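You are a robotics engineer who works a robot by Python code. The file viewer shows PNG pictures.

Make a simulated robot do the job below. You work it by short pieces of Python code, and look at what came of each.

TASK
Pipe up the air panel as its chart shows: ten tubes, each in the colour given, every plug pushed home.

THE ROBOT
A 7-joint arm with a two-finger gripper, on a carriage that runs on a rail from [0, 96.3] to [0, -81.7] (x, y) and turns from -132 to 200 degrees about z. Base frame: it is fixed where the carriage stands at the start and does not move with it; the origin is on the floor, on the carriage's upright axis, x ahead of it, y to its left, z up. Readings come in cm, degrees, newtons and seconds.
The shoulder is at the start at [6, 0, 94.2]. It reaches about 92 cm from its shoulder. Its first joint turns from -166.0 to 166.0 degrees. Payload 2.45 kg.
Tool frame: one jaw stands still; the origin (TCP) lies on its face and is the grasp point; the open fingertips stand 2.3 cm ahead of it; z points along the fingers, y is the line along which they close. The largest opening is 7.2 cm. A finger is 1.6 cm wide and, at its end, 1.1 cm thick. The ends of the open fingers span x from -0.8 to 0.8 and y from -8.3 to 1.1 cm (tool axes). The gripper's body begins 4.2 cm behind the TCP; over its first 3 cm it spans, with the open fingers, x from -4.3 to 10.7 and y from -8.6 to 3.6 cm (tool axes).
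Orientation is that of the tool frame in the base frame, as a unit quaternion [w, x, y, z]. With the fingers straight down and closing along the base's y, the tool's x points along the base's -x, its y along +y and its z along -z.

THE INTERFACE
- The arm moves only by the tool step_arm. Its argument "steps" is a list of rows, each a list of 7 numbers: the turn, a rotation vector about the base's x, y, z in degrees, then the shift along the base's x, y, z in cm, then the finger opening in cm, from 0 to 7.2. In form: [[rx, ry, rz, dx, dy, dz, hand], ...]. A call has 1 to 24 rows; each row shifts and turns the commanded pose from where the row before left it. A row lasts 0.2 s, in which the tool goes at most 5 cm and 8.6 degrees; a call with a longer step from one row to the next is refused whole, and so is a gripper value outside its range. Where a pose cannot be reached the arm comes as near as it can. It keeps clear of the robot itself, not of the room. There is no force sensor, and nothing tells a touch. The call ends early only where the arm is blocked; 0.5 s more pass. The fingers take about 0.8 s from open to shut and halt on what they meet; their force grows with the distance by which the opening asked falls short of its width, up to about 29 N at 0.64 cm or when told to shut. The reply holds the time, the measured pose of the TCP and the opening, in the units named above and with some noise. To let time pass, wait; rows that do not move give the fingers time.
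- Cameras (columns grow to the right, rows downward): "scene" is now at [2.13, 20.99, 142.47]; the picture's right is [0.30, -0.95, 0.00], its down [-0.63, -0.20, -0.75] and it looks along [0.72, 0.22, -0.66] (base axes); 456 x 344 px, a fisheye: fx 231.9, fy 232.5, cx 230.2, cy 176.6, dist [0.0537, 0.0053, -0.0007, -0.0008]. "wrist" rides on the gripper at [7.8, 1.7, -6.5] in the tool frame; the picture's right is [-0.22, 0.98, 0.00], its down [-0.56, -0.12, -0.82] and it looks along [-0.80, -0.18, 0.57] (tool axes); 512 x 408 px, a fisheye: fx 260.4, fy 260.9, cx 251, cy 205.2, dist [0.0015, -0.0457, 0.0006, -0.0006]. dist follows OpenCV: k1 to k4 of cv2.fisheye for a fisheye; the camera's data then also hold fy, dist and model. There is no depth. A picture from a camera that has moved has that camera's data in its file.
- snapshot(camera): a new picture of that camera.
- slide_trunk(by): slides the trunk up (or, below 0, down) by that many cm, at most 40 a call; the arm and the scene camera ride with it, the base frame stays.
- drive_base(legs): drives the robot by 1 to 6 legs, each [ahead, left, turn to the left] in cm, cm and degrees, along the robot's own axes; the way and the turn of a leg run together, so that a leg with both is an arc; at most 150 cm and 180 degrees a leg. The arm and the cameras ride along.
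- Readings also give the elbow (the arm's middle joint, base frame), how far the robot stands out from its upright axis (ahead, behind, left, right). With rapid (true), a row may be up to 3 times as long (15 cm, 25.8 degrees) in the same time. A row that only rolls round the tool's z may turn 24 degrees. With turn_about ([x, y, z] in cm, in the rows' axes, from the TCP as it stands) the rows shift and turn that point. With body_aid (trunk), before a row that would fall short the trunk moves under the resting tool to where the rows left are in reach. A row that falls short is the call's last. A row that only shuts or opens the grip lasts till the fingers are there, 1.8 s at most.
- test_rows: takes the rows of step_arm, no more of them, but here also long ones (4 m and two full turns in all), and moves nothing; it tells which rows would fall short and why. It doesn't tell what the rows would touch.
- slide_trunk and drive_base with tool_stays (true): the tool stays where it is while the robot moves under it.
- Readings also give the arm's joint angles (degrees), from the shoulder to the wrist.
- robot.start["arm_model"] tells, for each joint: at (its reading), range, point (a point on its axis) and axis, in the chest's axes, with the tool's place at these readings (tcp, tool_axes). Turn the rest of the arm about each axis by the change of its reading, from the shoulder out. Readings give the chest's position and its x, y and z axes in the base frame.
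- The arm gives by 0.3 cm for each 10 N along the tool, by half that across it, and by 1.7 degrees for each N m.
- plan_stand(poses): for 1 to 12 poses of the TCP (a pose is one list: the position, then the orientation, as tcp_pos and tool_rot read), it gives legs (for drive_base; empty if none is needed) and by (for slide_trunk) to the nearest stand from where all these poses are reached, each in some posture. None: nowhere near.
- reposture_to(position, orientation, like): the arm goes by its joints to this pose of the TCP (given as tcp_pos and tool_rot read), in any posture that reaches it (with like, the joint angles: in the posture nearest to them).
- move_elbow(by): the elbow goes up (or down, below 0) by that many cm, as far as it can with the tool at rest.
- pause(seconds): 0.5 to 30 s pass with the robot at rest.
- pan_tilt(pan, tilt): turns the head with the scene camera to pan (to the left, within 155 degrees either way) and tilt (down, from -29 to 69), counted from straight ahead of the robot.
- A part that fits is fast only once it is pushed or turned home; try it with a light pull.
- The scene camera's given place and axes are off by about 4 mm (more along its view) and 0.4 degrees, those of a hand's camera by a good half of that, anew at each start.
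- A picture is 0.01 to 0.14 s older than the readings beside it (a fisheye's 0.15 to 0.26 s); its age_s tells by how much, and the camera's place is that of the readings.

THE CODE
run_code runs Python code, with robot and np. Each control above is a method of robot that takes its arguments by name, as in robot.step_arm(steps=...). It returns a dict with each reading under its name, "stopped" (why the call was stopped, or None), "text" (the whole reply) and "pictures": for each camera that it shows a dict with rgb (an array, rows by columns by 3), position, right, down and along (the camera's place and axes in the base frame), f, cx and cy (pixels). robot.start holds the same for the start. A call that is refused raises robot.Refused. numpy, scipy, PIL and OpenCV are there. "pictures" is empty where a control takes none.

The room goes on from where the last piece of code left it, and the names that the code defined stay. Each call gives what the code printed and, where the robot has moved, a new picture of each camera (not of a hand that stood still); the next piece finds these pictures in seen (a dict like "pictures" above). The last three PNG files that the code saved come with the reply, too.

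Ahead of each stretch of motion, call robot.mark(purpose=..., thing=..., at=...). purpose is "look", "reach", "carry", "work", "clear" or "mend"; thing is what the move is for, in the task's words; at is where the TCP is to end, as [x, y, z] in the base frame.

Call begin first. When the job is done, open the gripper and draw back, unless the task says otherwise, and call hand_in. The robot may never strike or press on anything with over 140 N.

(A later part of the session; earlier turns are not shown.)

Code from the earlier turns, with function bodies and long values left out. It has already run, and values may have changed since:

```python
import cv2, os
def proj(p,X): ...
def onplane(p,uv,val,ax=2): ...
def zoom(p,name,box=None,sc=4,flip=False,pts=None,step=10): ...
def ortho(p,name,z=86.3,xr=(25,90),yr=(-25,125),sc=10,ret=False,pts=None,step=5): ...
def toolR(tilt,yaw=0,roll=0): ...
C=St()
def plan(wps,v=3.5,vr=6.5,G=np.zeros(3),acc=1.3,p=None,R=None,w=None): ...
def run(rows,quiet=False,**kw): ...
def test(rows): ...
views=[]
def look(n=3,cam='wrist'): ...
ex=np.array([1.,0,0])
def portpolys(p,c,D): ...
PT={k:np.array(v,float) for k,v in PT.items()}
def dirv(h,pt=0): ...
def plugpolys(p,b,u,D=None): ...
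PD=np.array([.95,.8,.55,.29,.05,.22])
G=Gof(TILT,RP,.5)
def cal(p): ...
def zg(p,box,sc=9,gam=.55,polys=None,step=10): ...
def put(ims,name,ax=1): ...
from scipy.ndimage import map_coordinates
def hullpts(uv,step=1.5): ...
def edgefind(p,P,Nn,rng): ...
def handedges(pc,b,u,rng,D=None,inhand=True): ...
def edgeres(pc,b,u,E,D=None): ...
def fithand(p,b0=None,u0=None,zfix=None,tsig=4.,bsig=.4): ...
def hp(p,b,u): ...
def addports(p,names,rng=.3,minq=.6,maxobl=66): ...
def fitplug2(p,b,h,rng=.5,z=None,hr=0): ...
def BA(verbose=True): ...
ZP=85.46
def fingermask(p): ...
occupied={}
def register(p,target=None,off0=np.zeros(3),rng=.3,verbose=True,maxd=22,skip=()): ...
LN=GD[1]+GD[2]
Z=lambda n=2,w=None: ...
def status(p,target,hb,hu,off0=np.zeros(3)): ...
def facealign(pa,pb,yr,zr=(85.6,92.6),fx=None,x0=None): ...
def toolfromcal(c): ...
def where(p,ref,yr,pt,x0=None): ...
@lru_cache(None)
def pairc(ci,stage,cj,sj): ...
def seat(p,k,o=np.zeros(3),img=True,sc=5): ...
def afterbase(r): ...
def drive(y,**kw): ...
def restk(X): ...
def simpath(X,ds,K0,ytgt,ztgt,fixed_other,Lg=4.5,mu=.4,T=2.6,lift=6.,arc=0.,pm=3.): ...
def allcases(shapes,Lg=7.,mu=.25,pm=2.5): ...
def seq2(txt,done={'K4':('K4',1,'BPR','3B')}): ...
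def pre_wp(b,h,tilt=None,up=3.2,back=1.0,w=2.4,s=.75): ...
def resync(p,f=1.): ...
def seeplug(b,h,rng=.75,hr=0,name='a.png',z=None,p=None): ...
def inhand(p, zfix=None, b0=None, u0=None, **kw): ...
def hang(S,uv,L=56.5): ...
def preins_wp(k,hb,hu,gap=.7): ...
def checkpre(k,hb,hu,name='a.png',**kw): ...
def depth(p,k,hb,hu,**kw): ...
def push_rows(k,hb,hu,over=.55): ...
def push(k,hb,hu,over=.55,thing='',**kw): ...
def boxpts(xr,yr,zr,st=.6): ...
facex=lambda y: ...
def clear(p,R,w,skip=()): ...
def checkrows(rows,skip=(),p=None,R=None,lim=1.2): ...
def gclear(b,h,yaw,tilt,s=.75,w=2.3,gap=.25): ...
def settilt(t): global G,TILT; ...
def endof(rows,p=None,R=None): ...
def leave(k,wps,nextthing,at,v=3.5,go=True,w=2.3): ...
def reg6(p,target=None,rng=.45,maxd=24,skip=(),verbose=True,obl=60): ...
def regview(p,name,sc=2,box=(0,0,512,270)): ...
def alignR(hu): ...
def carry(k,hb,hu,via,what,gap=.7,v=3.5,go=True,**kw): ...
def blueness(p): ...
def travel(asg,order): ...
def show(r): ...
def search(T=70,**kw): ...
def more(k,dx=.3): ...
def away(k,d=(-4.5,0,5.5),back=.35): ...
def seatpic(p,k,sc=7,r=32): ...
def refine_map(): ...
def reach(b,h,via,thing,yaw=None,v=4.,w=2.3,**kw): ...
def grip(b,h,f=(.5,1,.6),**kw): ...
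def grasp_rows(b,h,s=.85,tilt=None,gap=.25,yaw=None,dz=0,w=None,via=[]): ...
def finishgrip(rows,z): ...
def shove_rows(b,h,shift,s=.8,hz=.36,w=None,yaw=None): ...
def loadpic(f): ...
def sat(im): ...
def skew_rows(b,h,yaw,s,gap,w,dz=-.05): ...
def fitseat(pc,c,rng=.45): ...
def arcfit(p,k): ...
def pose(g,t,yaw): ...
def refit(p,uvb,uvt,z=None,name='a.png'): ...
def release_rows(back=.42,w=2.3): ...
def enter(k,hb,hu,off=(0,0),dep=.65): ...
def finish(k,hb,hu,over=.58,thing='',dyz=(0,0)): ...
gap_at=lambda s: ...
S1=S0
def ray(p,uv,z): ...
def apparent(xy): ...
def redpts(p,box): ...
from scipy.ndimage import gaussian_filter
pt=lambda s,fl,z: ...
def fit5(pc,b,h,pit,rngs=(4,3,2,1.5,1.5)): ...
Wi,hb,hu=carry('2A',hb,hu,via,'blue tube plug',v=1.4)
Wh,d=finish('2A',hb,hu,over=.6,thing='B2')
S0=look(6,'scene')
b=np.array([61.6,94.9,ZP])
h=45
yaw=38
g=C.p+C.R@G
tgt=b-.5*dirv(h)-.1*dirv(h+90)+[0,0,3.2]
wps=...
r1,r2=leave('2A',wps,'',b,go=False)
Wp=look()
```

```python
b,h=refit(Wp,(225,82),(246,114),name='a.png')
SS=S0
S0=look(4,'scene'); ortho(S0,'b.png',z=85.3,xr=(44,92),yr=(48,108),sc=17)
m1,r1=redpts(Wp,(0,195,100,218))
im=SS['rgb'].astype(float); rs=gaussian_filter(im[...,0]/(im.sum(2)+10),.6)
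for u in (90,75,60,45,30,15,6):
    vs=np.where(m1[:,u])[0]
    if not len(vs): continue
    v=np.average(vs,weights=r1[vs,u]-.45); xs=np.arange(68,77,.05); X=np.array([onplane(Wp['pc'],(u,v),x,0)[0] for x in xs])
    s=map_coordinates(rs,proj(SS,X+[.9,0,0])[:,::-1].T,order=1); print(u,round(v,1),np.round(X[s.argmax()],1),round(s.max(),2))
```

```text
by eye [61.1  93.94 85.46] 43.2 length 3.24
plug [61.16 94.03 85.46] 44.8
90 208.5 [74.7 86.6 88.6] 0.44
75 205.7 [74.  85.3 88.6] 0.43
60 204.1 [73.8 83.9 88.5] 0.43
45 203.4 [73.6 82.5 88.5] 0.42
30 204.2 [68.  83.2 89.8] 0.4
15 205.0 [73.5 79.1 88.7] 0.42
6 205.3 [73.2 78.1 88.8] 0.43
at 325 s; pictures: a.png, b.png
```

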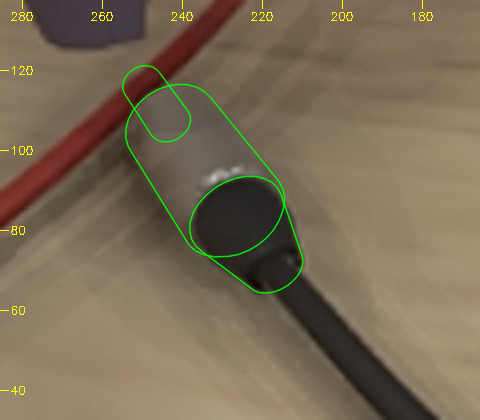

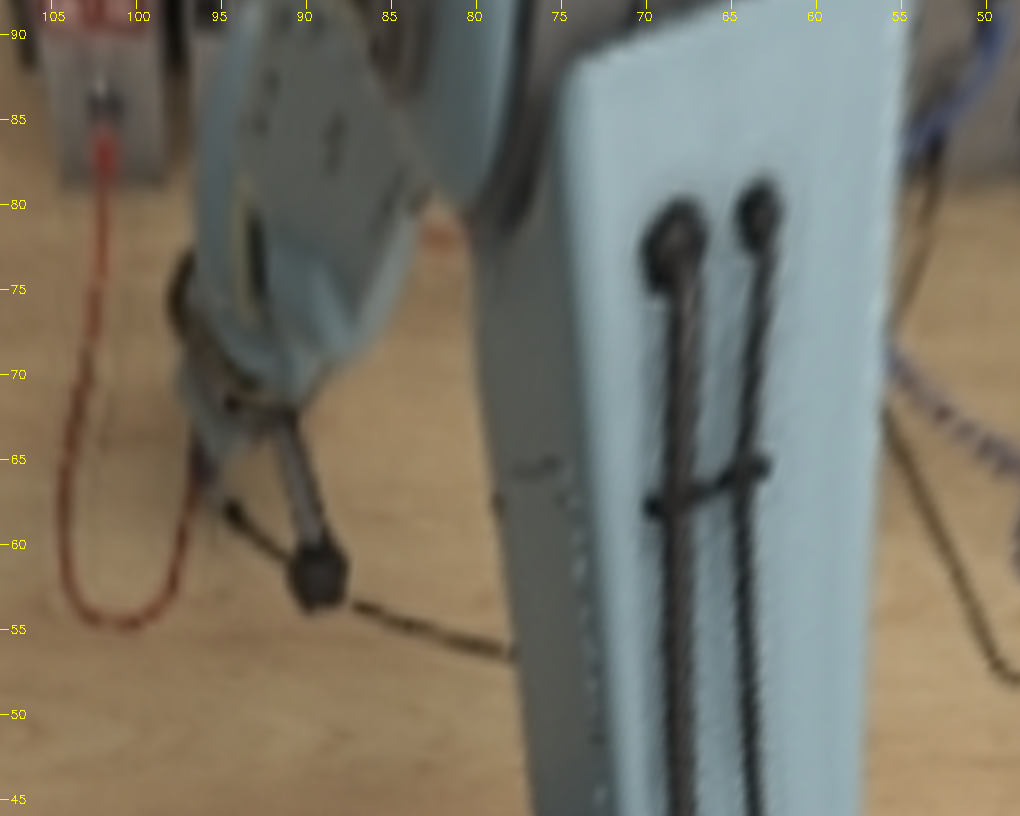

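```python
resync(Wp,np.array([.7,1,.7]))
h=45; yaw=44; R1=toolR(24,yaw); F=dirv(h); L=dirv(h+90)
pt=lambda s,fl,z:b+s*F+(fl-.59)*L+[0,0,z]
g=C.p+C.R@G-b; print('now',g@F,g@L+.59,g[2])
rows=plan([(pt(-.35,.9,1.6),R1,2.3,1.4),(pt(-.2,.88,.3),R1,2.3,.7),(pt(.2,.86,-.03),R1,2.3,.5),(pt(.7,.84,-.05),R1,2.3,.45)],G=G,acc=.7,w=2.3)
sh=-L*.2
rows+=[[0,0,0,*(sh/2),2.3*.75],[0,0,0,*(sh/2),2.3*.5],[0,0,0,0,0,0,0]]
Wg,hb,hu=finishgrip(rows,ZP)
put([zg(Wg,(195,105,300,195),6,.7,polys=hp(Wg,hb,hu)),zg(Wg,(195,105,300,195),6,.7)],'b.png')
```

```text
tool-cmd [ 0.09 -0.02 -0.09] [ 0.18 -0.02  0.12]
now 0.4747823255439383 0.7352045894613706 3.126910225537813
clearance {}
t 327.8 rows 11 tcp [61.05 94.67 87.45] err [0.31 0.14 0.11] [ 0.1  -0.01  0.23] w 1.16 stopped None
reg [ 0.01 -0.09 -0.07] [ 0.01 -0.02  0.01] FIN:0.2 seats {'FIN': 1.91}
tool-cmd [ 0.18 -0.19  0.06] tip over bench 0.16
band [ 0.6  -0.62  1.9 ] grip at s=0.43, axis above G -0.04, tilt 22.6 yaw -0.1 rms 0.61
at 328 s; pictures: scene, wrist, b.png
```

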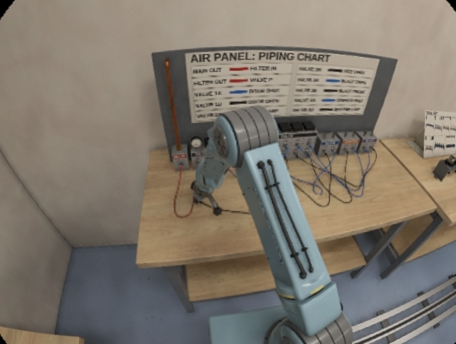

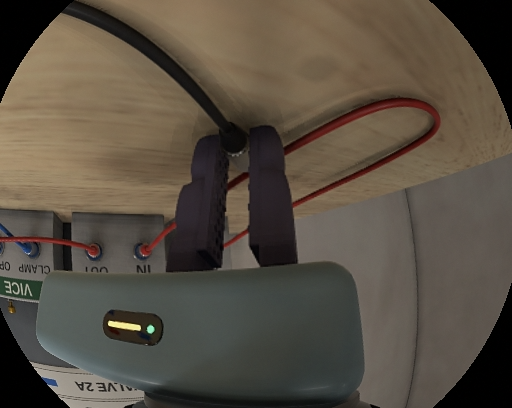

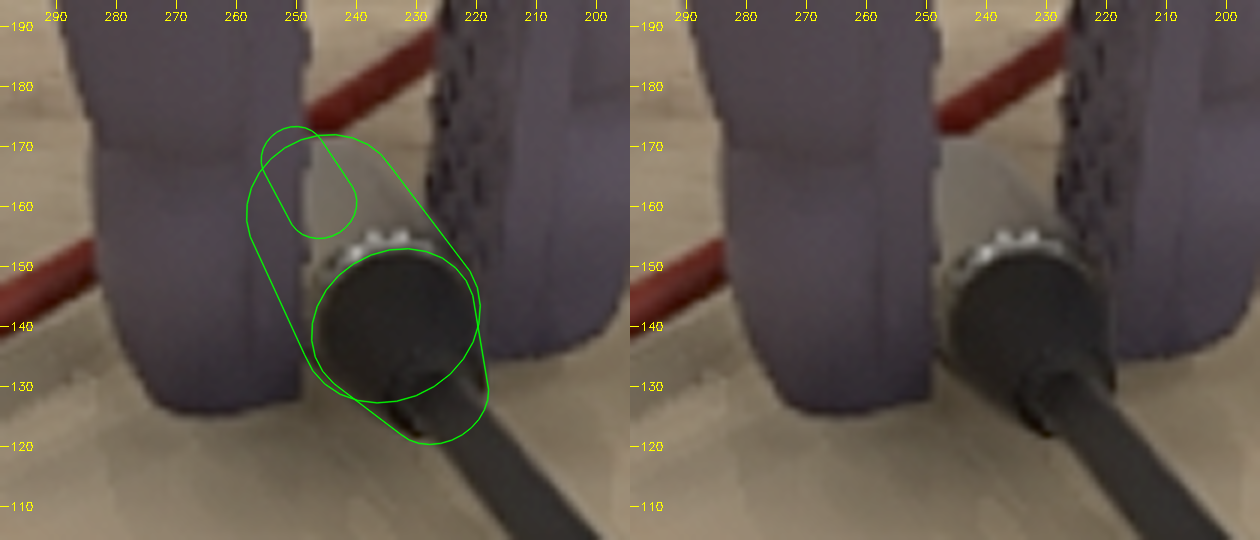

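```python
nose=C.p+C.R@(hb+LN*hu); print(nose)
via=[(nose-1.3*F-.5*L+[0,0,.25],43,1.0),(nose-1.6*F-2.0*L+[0,0,3.2],40,1.8),(np.array([69.5,84,93.2]),22,3.2),(np.array([76.8,76.6,92.8]),4,2.6),(np.array([79.0,75.75,90.3]),0,1.5)]
rows=carry('VOP',hb,hu,via,'black tube plug',go=False); print(test(rows))
Wi,hb,hu=carry('VOP',hb,hu,via,'black tube plug')
print(arcfit(Wi,'VOP'),hb,hu)
put([zg(Wi,(215,125,265,195),9,.7,polys=hp(Wi,hb,hu)[:3]+portpolys(Wi['pc'],PT['VOP'],PD)[:3]),zg(Wi,(215,125,265,195),9,.7)],'a.png')
zoom(Wi,'c.png',None,2,flip=True,step=50)
checkrows(push_rows('VOP',hb,hu,.2),skip=('VOP',))
```

```text
[64.06 96.6  85.49]
18 rows
clearance {}
every row is in reach
18 rows
clearance {}
t 331.9 rows 20 tcp [75.75 76.44 90.73] err [-0.07  0.09 -0.06] [ 0.09 -0.36  0.14] w 1.16 stopped None
reg [-0.16  0.11 -0.01] [ 0.02 -0.02  0.05] VCL:0.0 P:0.3 1B:0.5 2B:0.4 seats {'VCL': 2.05, 'P': 1.86, '1B': 1.92, '2B': 1.88}
tool-cmd [-0.27  0.13 -0.09] [-0.05 -0.31  0.08]
band [ 0.56 -0.65  1.93] grip at s=0.38, axis above G -0.06, tilt 23.1 yaw -0.0 rms 0.53
tip-port [-0.93  0.13 -0.09] axis [1.   0.   0.01]
(array([-0.04,  0.  ]), 20) [ 0.58 -0.64  1.92] [-0.92 -0.    0.39]
clearance {'fix': (0.8, 'block72', 6), 'mov': (0.8, 'block72', 6)}
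at 332 s; pictures: scene, wrist, a.png, c.png
```

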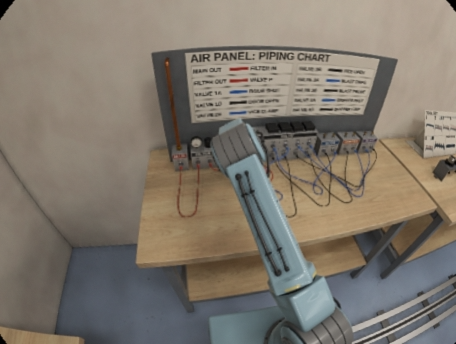

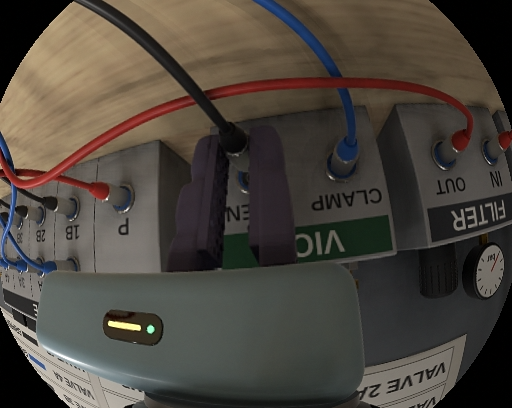

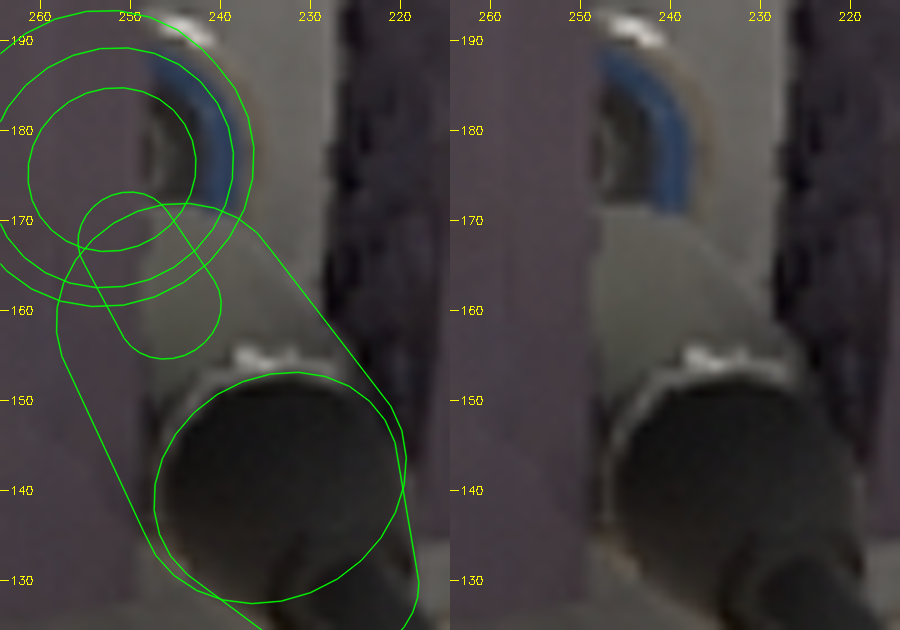

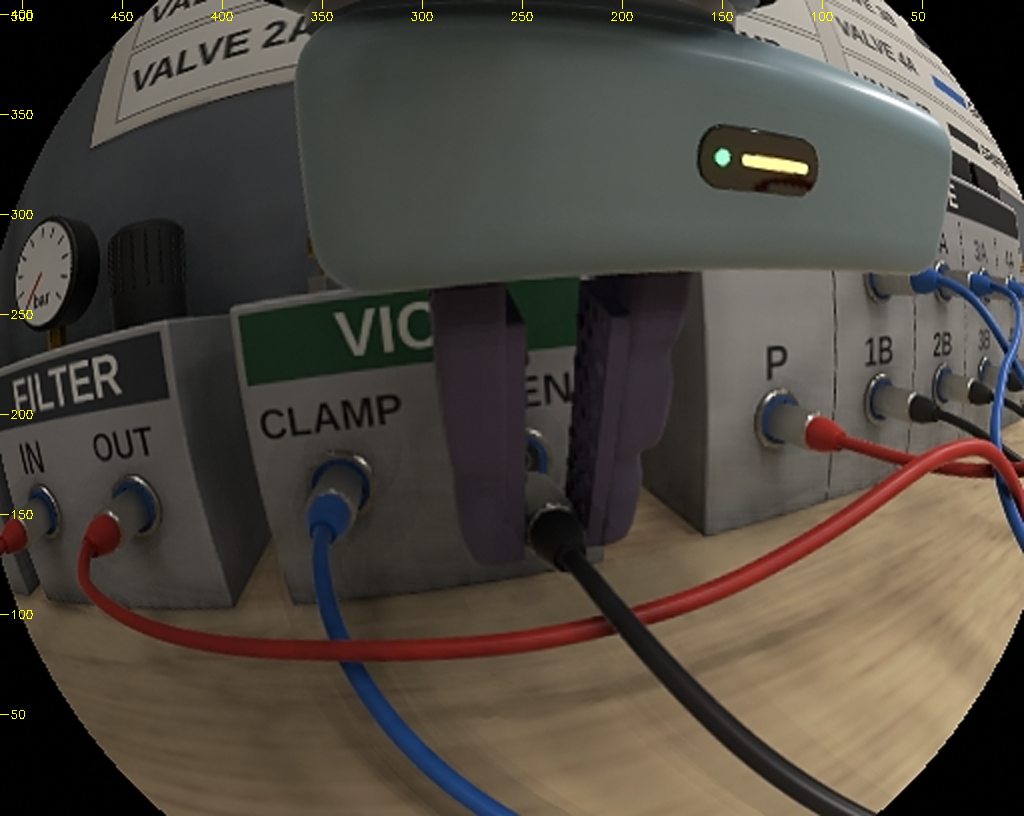

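```python
We=enter('VOP',hb,hu,off=(-.02,-.03),dep=.68)
```

```text
t 333.6 rows 8 tcp [77.45 76.28 90.79] err [ 0.28 -0.06  0.01] [ 0.07 -0.24  0.25] w 1.16 stopped None
reg [-0.03 -0.01 -0.03] [ 0.01 -0.01  0.01] VCL:0.0 1B:0.1 seats {'VCL': 2.05, '1B': 1.91}
nose-port [ 0.74 -0.05 -0.06] slip -0.05 give cam [ 0.01 -0.04 -0.01] give joints [ 0.08 -0.02 -0.02] turn [ 0.07 -0.24  0.25]
at 334 s; pictures: scene, wrist, a.png
```

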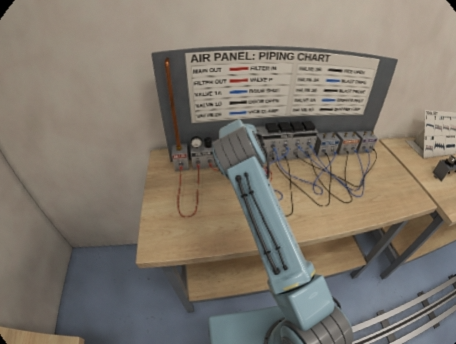

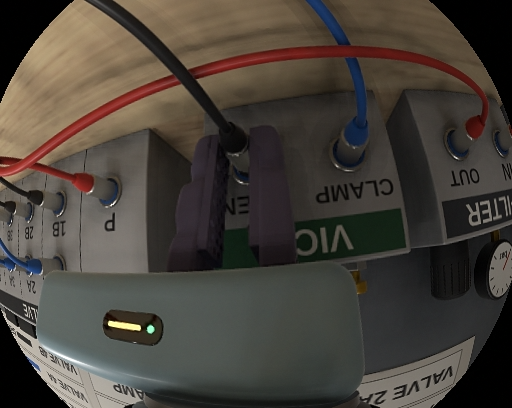

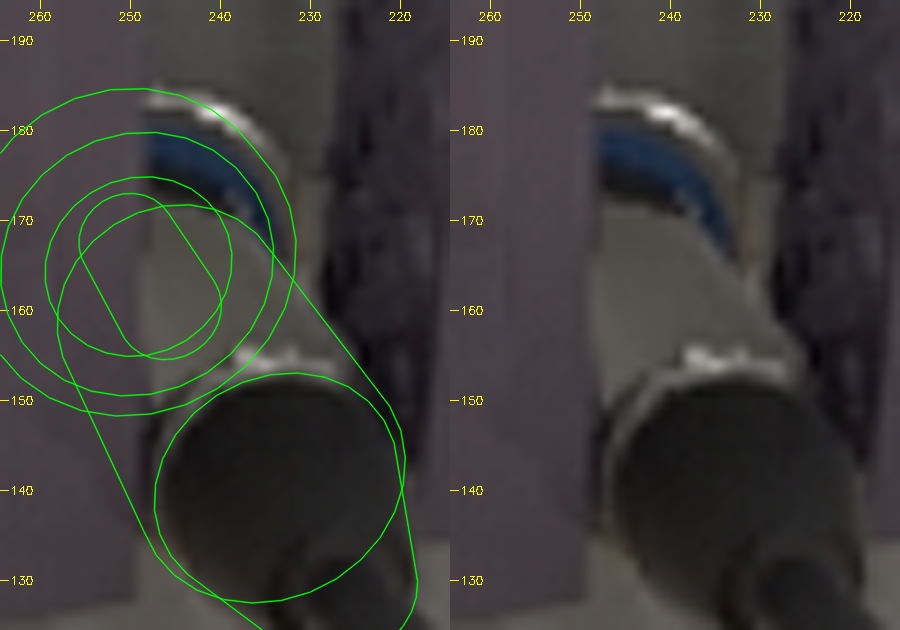

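```python
Wh,d=finish('VOP',hb,hu,over=.62,thing='K1')
print(clear(*toolfromcal(Wh['pc']),1.18,('VOP',)))
Wv=look(8); reg6(Wv,'VOP')
put([np.concatenate([seatpic(Wv,k,7) for k in ['FOUT','VCL','P']],1)],'b.png')
```

```text
t 335.1 rows 7 tcp [78.51 76.29 90.86] err [-0.14 -0.05  0.08] [0.31 0.35 0.18] w 1.16 stopped None
reg [-0.04 -0.04 -0.03] [ 0.01 -0.02  0.04] VCL:0.1 1B:0.2 seats {'VCL': 2.03, '1B': 1.93}
band(no slip) 1.89, slip -0.04, lateral [0.05 0.05] give [-0.44 -0.03  0.02] pitch 0.54
{'body': (np.float64(1.8376943535085957), 'block39'), 'ring': (np.float64(4.227898342083702), 'block39'), 'cam': (np.float64(7.352592704336672), 'bench'), 'fix': (np.float64(0.8207220550138459), 'block72'), 'mov': (np.float64(0.8181760582353945), 'block72')}
reg [-0.04 -0.04 -0.03] [ 0.01 -0.02  0.04] VCL:0.1 1B:0.2 seats {'VCL': 2.03, '1B': 1.93}
at 335 s; pictures: scene, wrist, a.png, b.png
```

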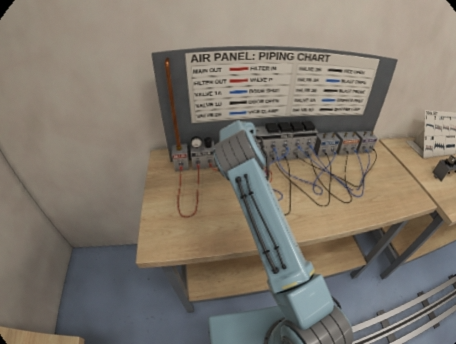

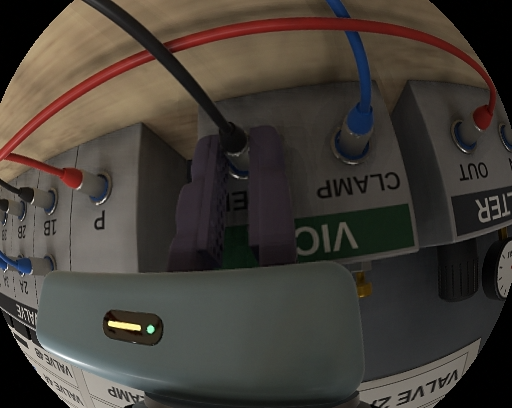

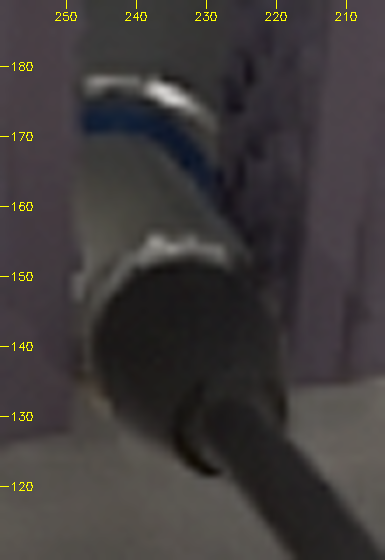

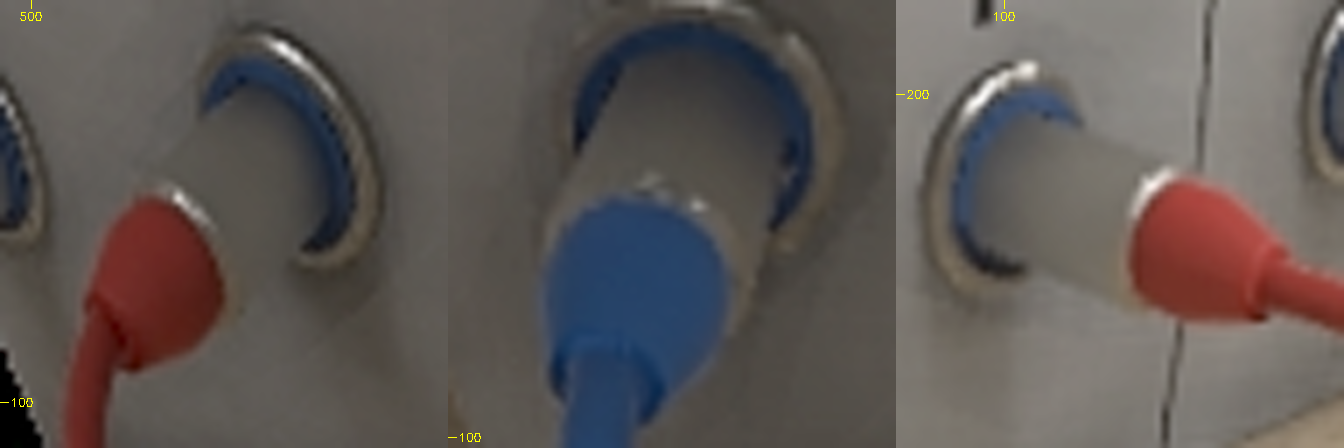

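```python
Wa=away('VOP',d=(-4.5,0,6.0))
Wa=look(8); reg6(Wa,'VOP',maxd=30)
zoom(Wa,'c.png',None,2,flip=True,step=50)
ks=['MAIN','FIN','FOUT','VCL','VOP','P','1B','1A','2B','2A']
ims=[]
for k in ks:
    im=seatpic(Wa,k,6,22).copy(); cv2.putText(im,k,(4,258),0,.6,(255,255,0),2); ims.append(im)
put([np.concatenate(ims[:5],1),np.concatenate(ims[5:],1)],'a.png',0)
```

```text
clearance {}
t 337.8 rows 12 tcp [74.21 76.53 96.98] err [ 0.41 -0.06  0.2 ] [ 0.09 -0.01  0.14] w 2.29 stopped None
reg [-0.12  0.2   0.01] [ 0.01  0.01 -0.02] VOP:0.2 VCL:0.2 P:0.2 1B:0.2 2B:0.2 seats {'VOP': 1.97, 'VCL': 1.99, 'P': 1.89, '1B': 1.91, '2B': 1.87}
tool-cmd [0.19 0.1  0.08] [0.1  0.09 0.04]
reg [-0.12  0.2   0.01] [ 0.01  0.01 -0.02] VOP:0.2 VCL:0.2 P:0.2 1B:0.2 2B:0.2 seats {'VOP': 1.97, 'VCL': 1.98, 'P': 1.89, '1B': 1.91, '2B': 1.87}
at 338 s; pictures: scene, wrist, c.png, a.png
```

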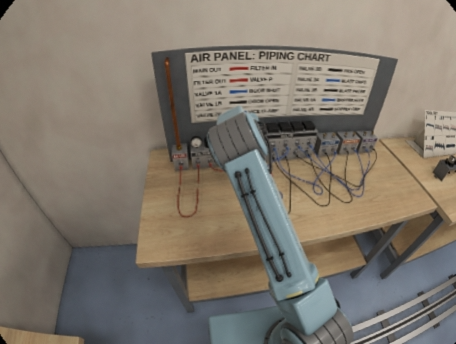

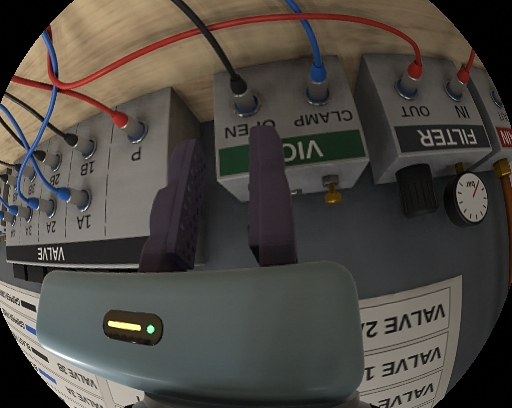

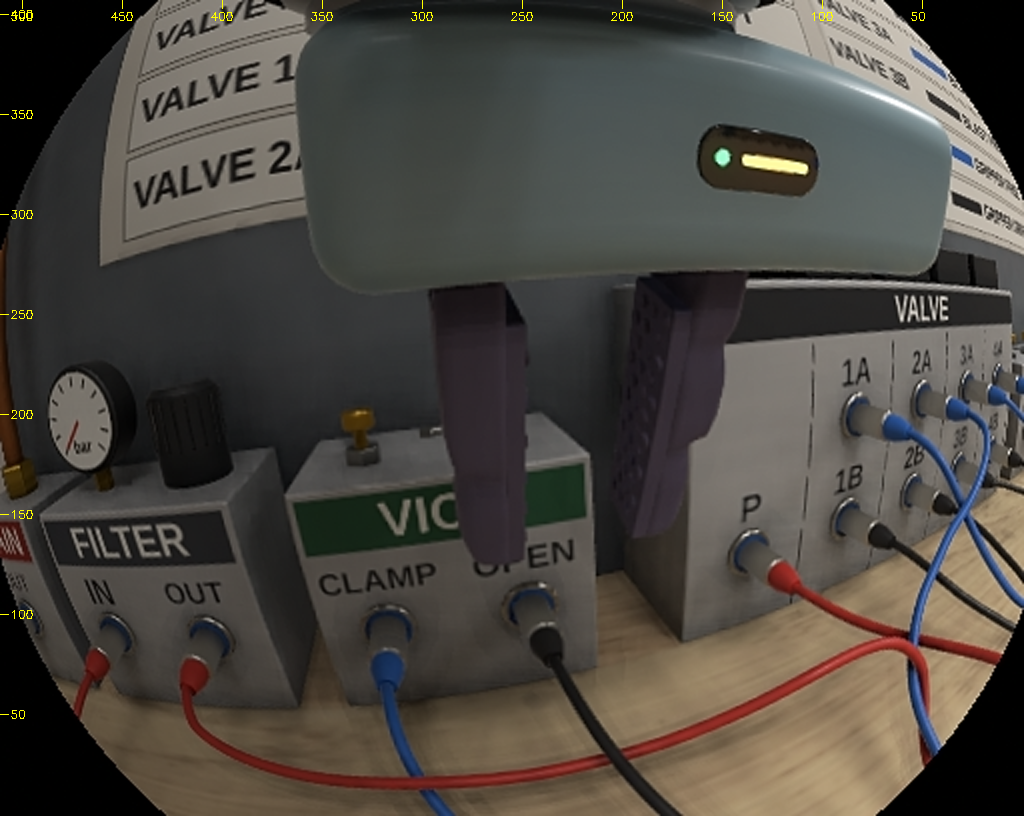

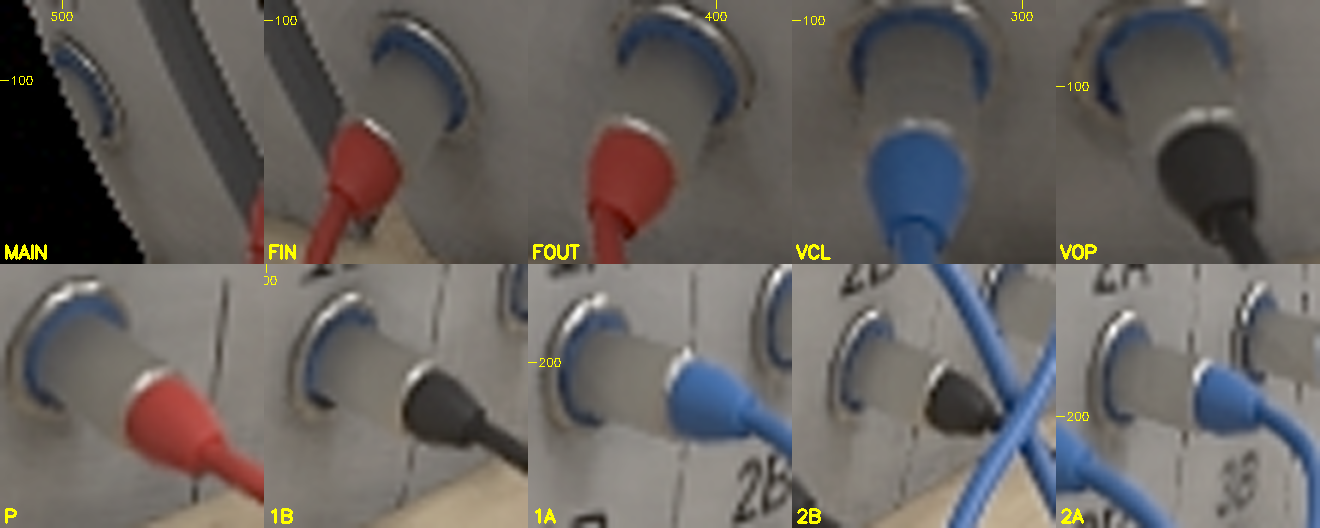

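```python
ims=[]
order=['MAIN','FIN','FOUT','VCL','VOP','P','1A','1B','2A','2B','3A','3B','4A','4B','DOP','DSH','GGR','GFR','BCH','BPR']
for k in order:
    best=None
    for lim in (19,26,36):
        for p in views[::-1]:
            if 'pc' not in p or 'fm' not in p['pc']: continue
            pc=p['pc']; d=PT[k]-pc['position']; dist=np.linalg.norm(d); ob=np.degrees(np.arccos(d[0]/dist))
            uv=proj(pc,np.array([PT[k],PT[k]-[3,0,0]]))
            if dist>lim or ob<28 or ob>66 or uv.min()<25 or uv[:,0].max()>486 or np.hypot(*(uv-[251,205]).T).max()>245: continue
            if pc['fm'][uv[:,1].astype(int),uv[:,0].astype(int)].any(): continue
            best=p; break
        if best is not None: break
    p=best; pc=p['pc']; dist=np.linalg.norm(PT[k]-pc['position']); r=int(round(260*2.4/dist)); uv=proj(pc,PT[k]-[1.3,0,0])[0].astype(int); r=min(r,uv[0]-1,510-uv[0],uv[1]-1)
    polys=portpolys(pc,PT[k],PD)[:1]+plugpolys(pc,PT[k]-[1.95,0,0],ex)[2:3]
    im=zg(p,(uv[0]-r,uv[1]-r,uv[0]+r,uv[1]+r),8,.7,polys=polys,step=1000); im=cv2.resize(im,(256,256),interpolation=cv2.INTER_AREA)
    cv2.putText(im,'%s #%d'%(k,p['id']),(4,250),0,.6,(255,255,0),2); ims.append(im)
put([np.concatenate(ims[i:i+5],1) for i in range(0,20,5)],'a.png',0); print(len(views),occupied)
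```

```text
120 {'BPR': 'K4', 'MAIN': 'R2', 'FIN': 'R2', 'BCH': 'B3', '4B': 'K3', '4A': 'B4', 'GFR': 'B4', 'GGR': 'K3', '3B': 'K4', '3A': 'B3', 'DOP': 'K2', '1B': 'K2', '1A': 'B1', 'DSH': 'B1', 'FOUT': 'R1', 'P': 'R1', 'VCL': 'B2', '2B': 'K1', '2A': 'B2', 'VOP': 'K1'}
at 338 s; pictures: a.png
```

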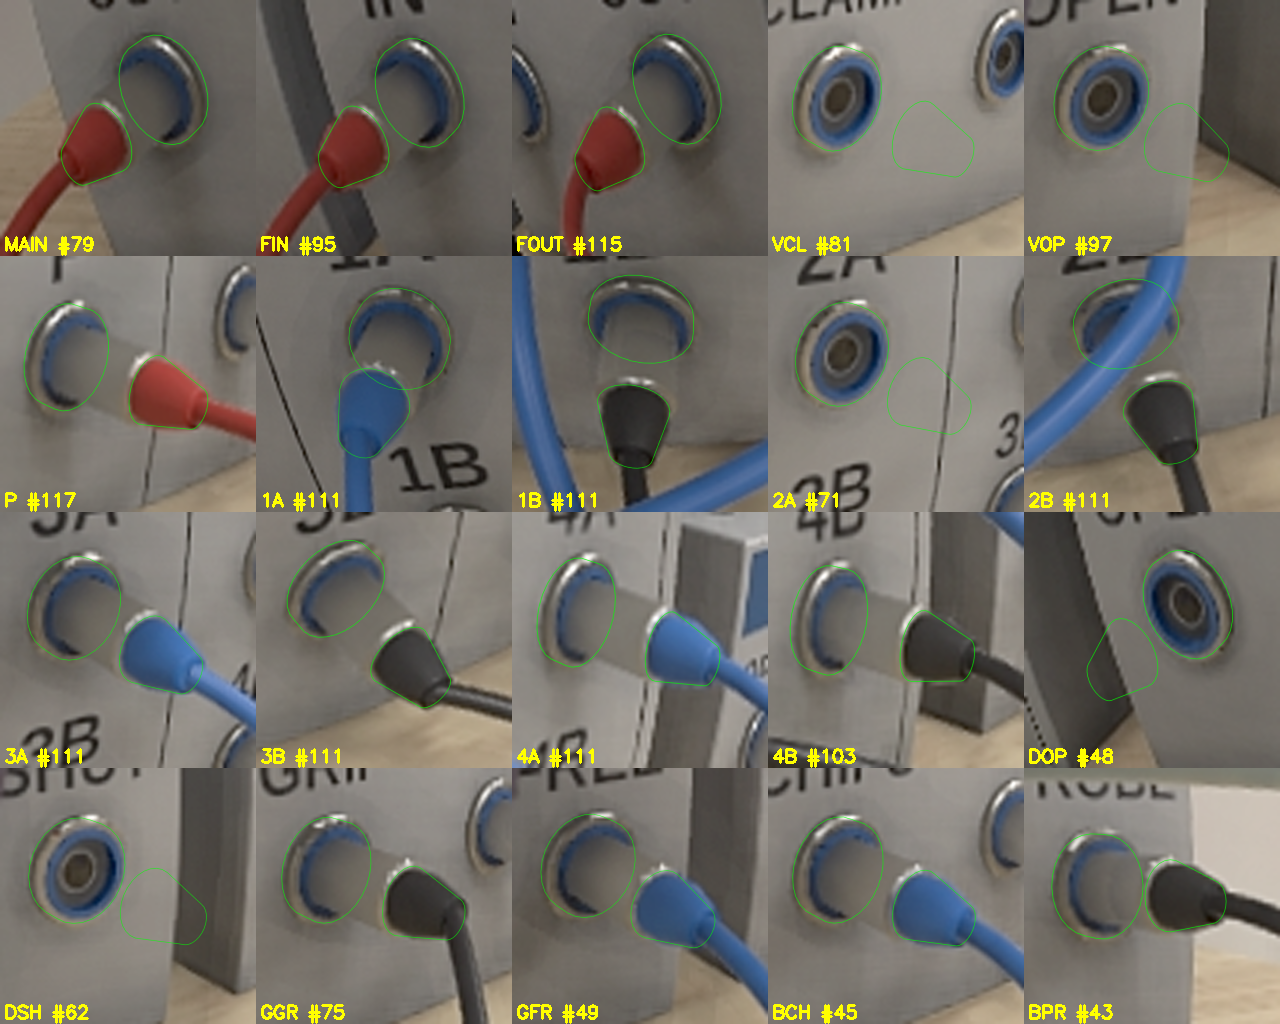

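```python
def tile(k,p):
    pc=p['pc']; dist=np.linalg.norm(PT[k]-pc['position']); r=int(round(260*2.4/dist)); uv=proj(pc,PT[k]-[1.3,0,0])[0].astype(int); r=max(4,min(r,uv[0]-1,510-uv[0],uv[1]-1))
    polys=portpolys(pc,PT[k],PD)[:1]+plugpolys(pc,PT[k]-[1.95,0,0],ex)[2:3]
    im=zg(p,(uv[0]-r,uv[1]-r,uv[0]+r,uv[1]+r),12,.7,polys=polys,step=1000); im=cv2.resize(im,(256,256),interpolation=cv2.INTER_AREA)
    cv2.putText(im,'%s #%d'%(k,p['id']),(4,250),0,.6,(255,255,0),2); return im
print([(p['id'],np.round(p['position']).tolist()) for p in views[70:80]])
L1=[('VCL',119),('VOP',119),('2A',119),('FIN',119),('FOUT',119),('DOP',73),('DOP',75),('DSH',76),('DSH',77),('GFR',75),('DOP',108),('DSH',108),('GGR',108),('GFR',108),('BCH',108)]
ims=[]
for k,i in L1:
    try: ims.append(tile(k,views[i]))
    except Exception as e: print(k,i,e); ims.append(np.zeros((256,256,3),np.uint8))
put([np.concatenate(ims[i:i+5],1) for i in range(0,15,5)],'a.png',0)
put([zg(views[108],(20,160,130,240),10,.8)],'b.png')
```

```text
[(70, [67.0, 63.0, 99.0]), (71, [69.0, 63.0, 99.0]), (72, [67.0, 92.0, 93.0]), (73, [68.0, 91.0, 90.0]), (74, [67.0, 30.0, 93.0]), (75, [69.0, 31.0, 94.0]), (76, [63.0, 31.0, 101.0]), (77, [56.0, 75.0, 93.0]), (78, [56.0, 74.0, 90.0]), (79, [66.0, 90.0, 94.0])]
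at 338 s; pictures: a.png, b.png
```

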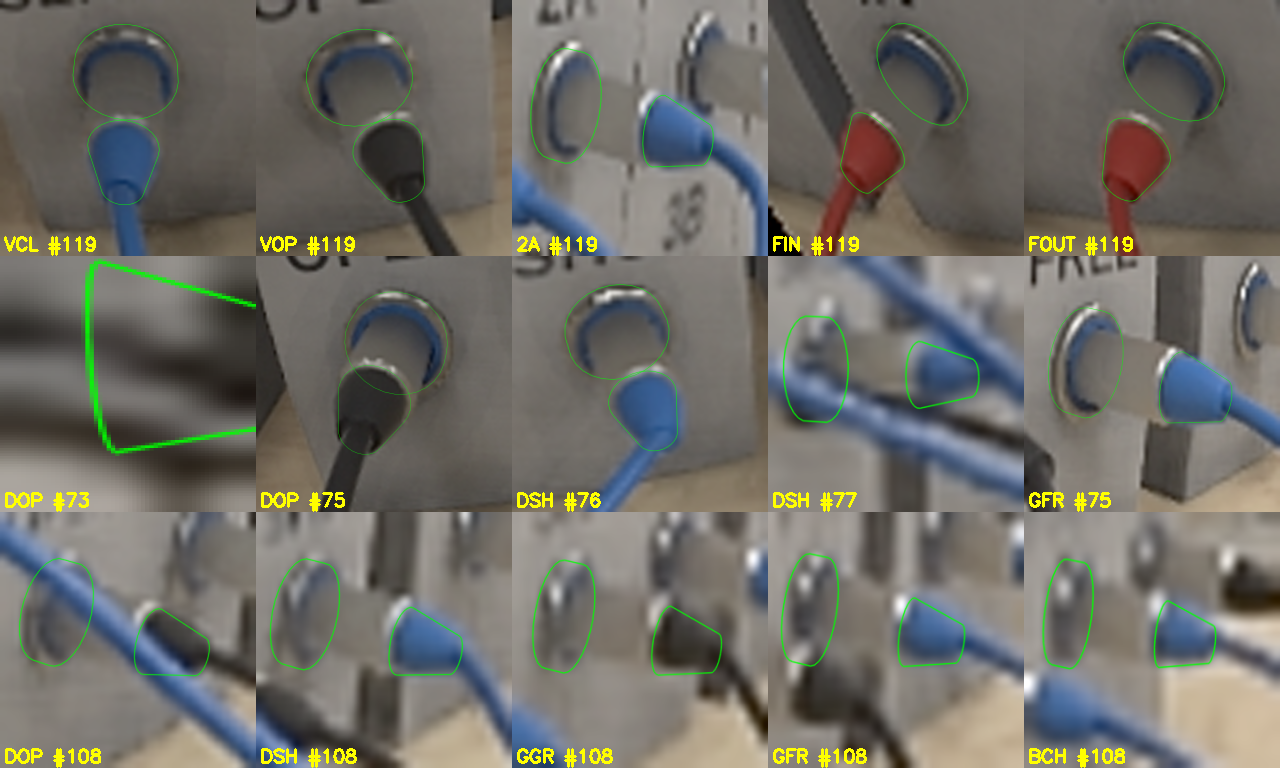

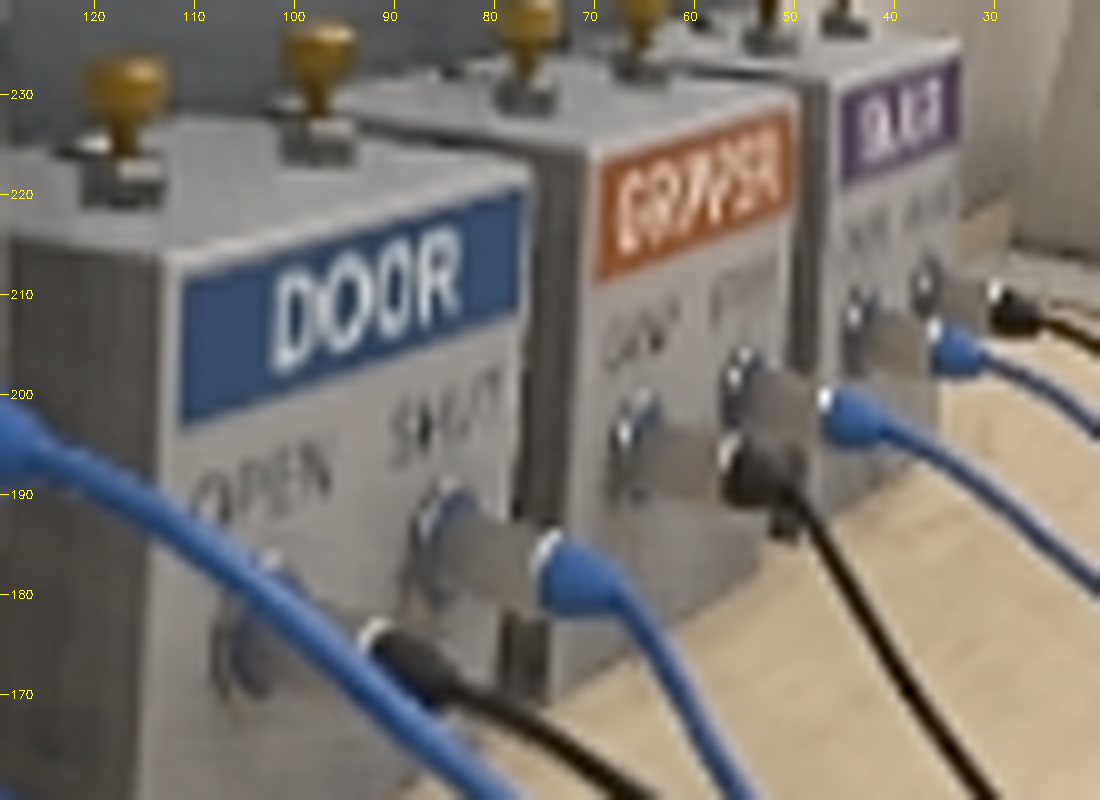

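```python
g=C.p+C.R@G; tg=np.array([56,80,102.])
rows=plan([(tg,toolR(24,0),2.3)],G=G,v=3.5); print(test(rows)); checkrows(rows)
robot.mark(purpose='clear',thing='air panel',at=(tg-toolR(24,0)@G).tolist())
run(rows+Z(2,2.3))
robot.pause(seconds=1.0)
Wf=look(6); Sf=look(6,'scene')
zoom(Wf,'c.png',None,2,flip=True,step=50)
zoom(Sf,'a.png',(130,35,420,260),4,step=50)
```

```text
every row is in reach
clearance {}
t 340.1 rows 11 tcp [ 55.63  80.49 103.97] err [ 0.28 -0.1   0.04] [-0.11  0.1  -0.02] w 2.29 stopped None
at 341 s; pictures: scene, wrist, c.png, a.png
```

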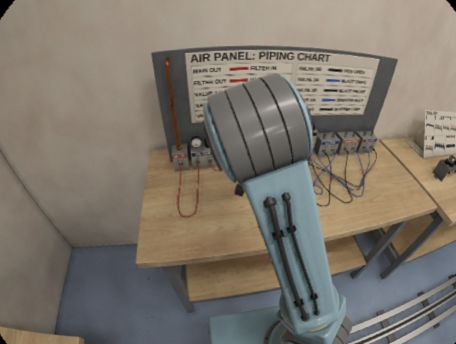

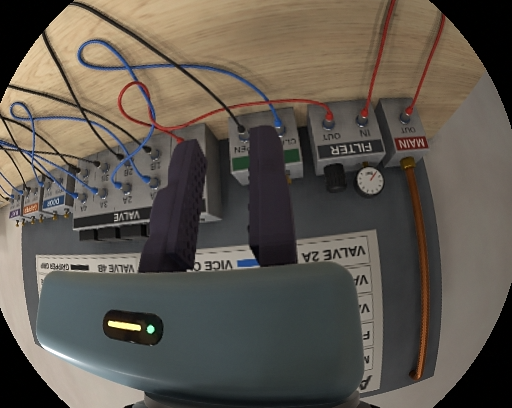

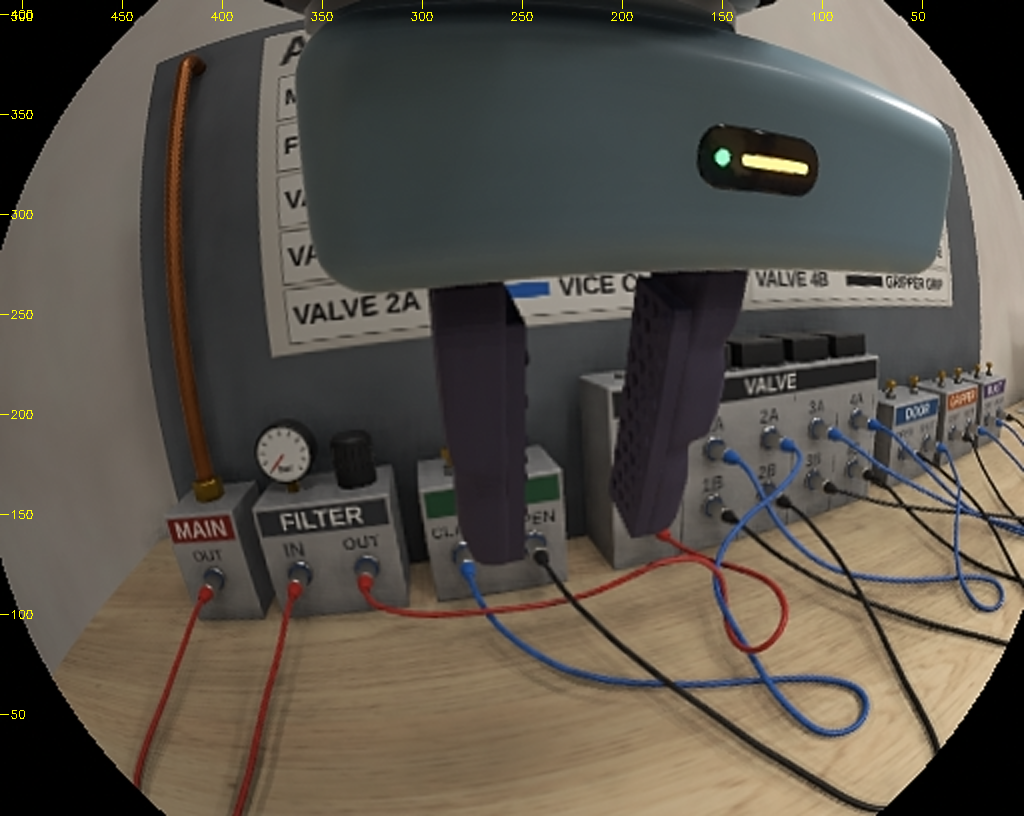

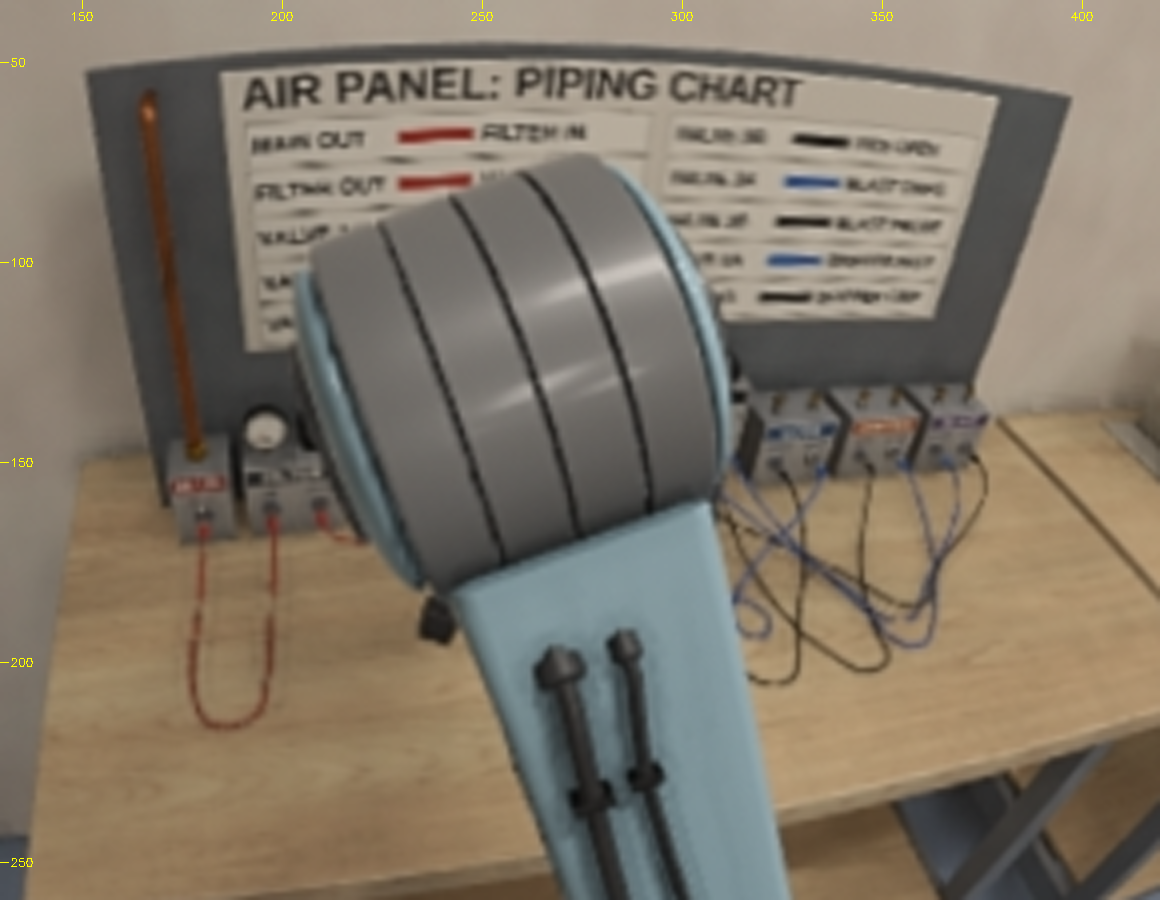

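```python
ortho(S1,'a.png',z=85.6,xr=(45,95),yr=(-8,72),sc=15)
q=dict(views[76]); zoom(q,'b.png',None,2,flip=True,step=50)
q=dict(views[107]); put([zg(q,(0,30,200,250),5,.8,step=50)],'c.png')
```

```text
at 341 s; pictures: a.png, b.png, c.png
```

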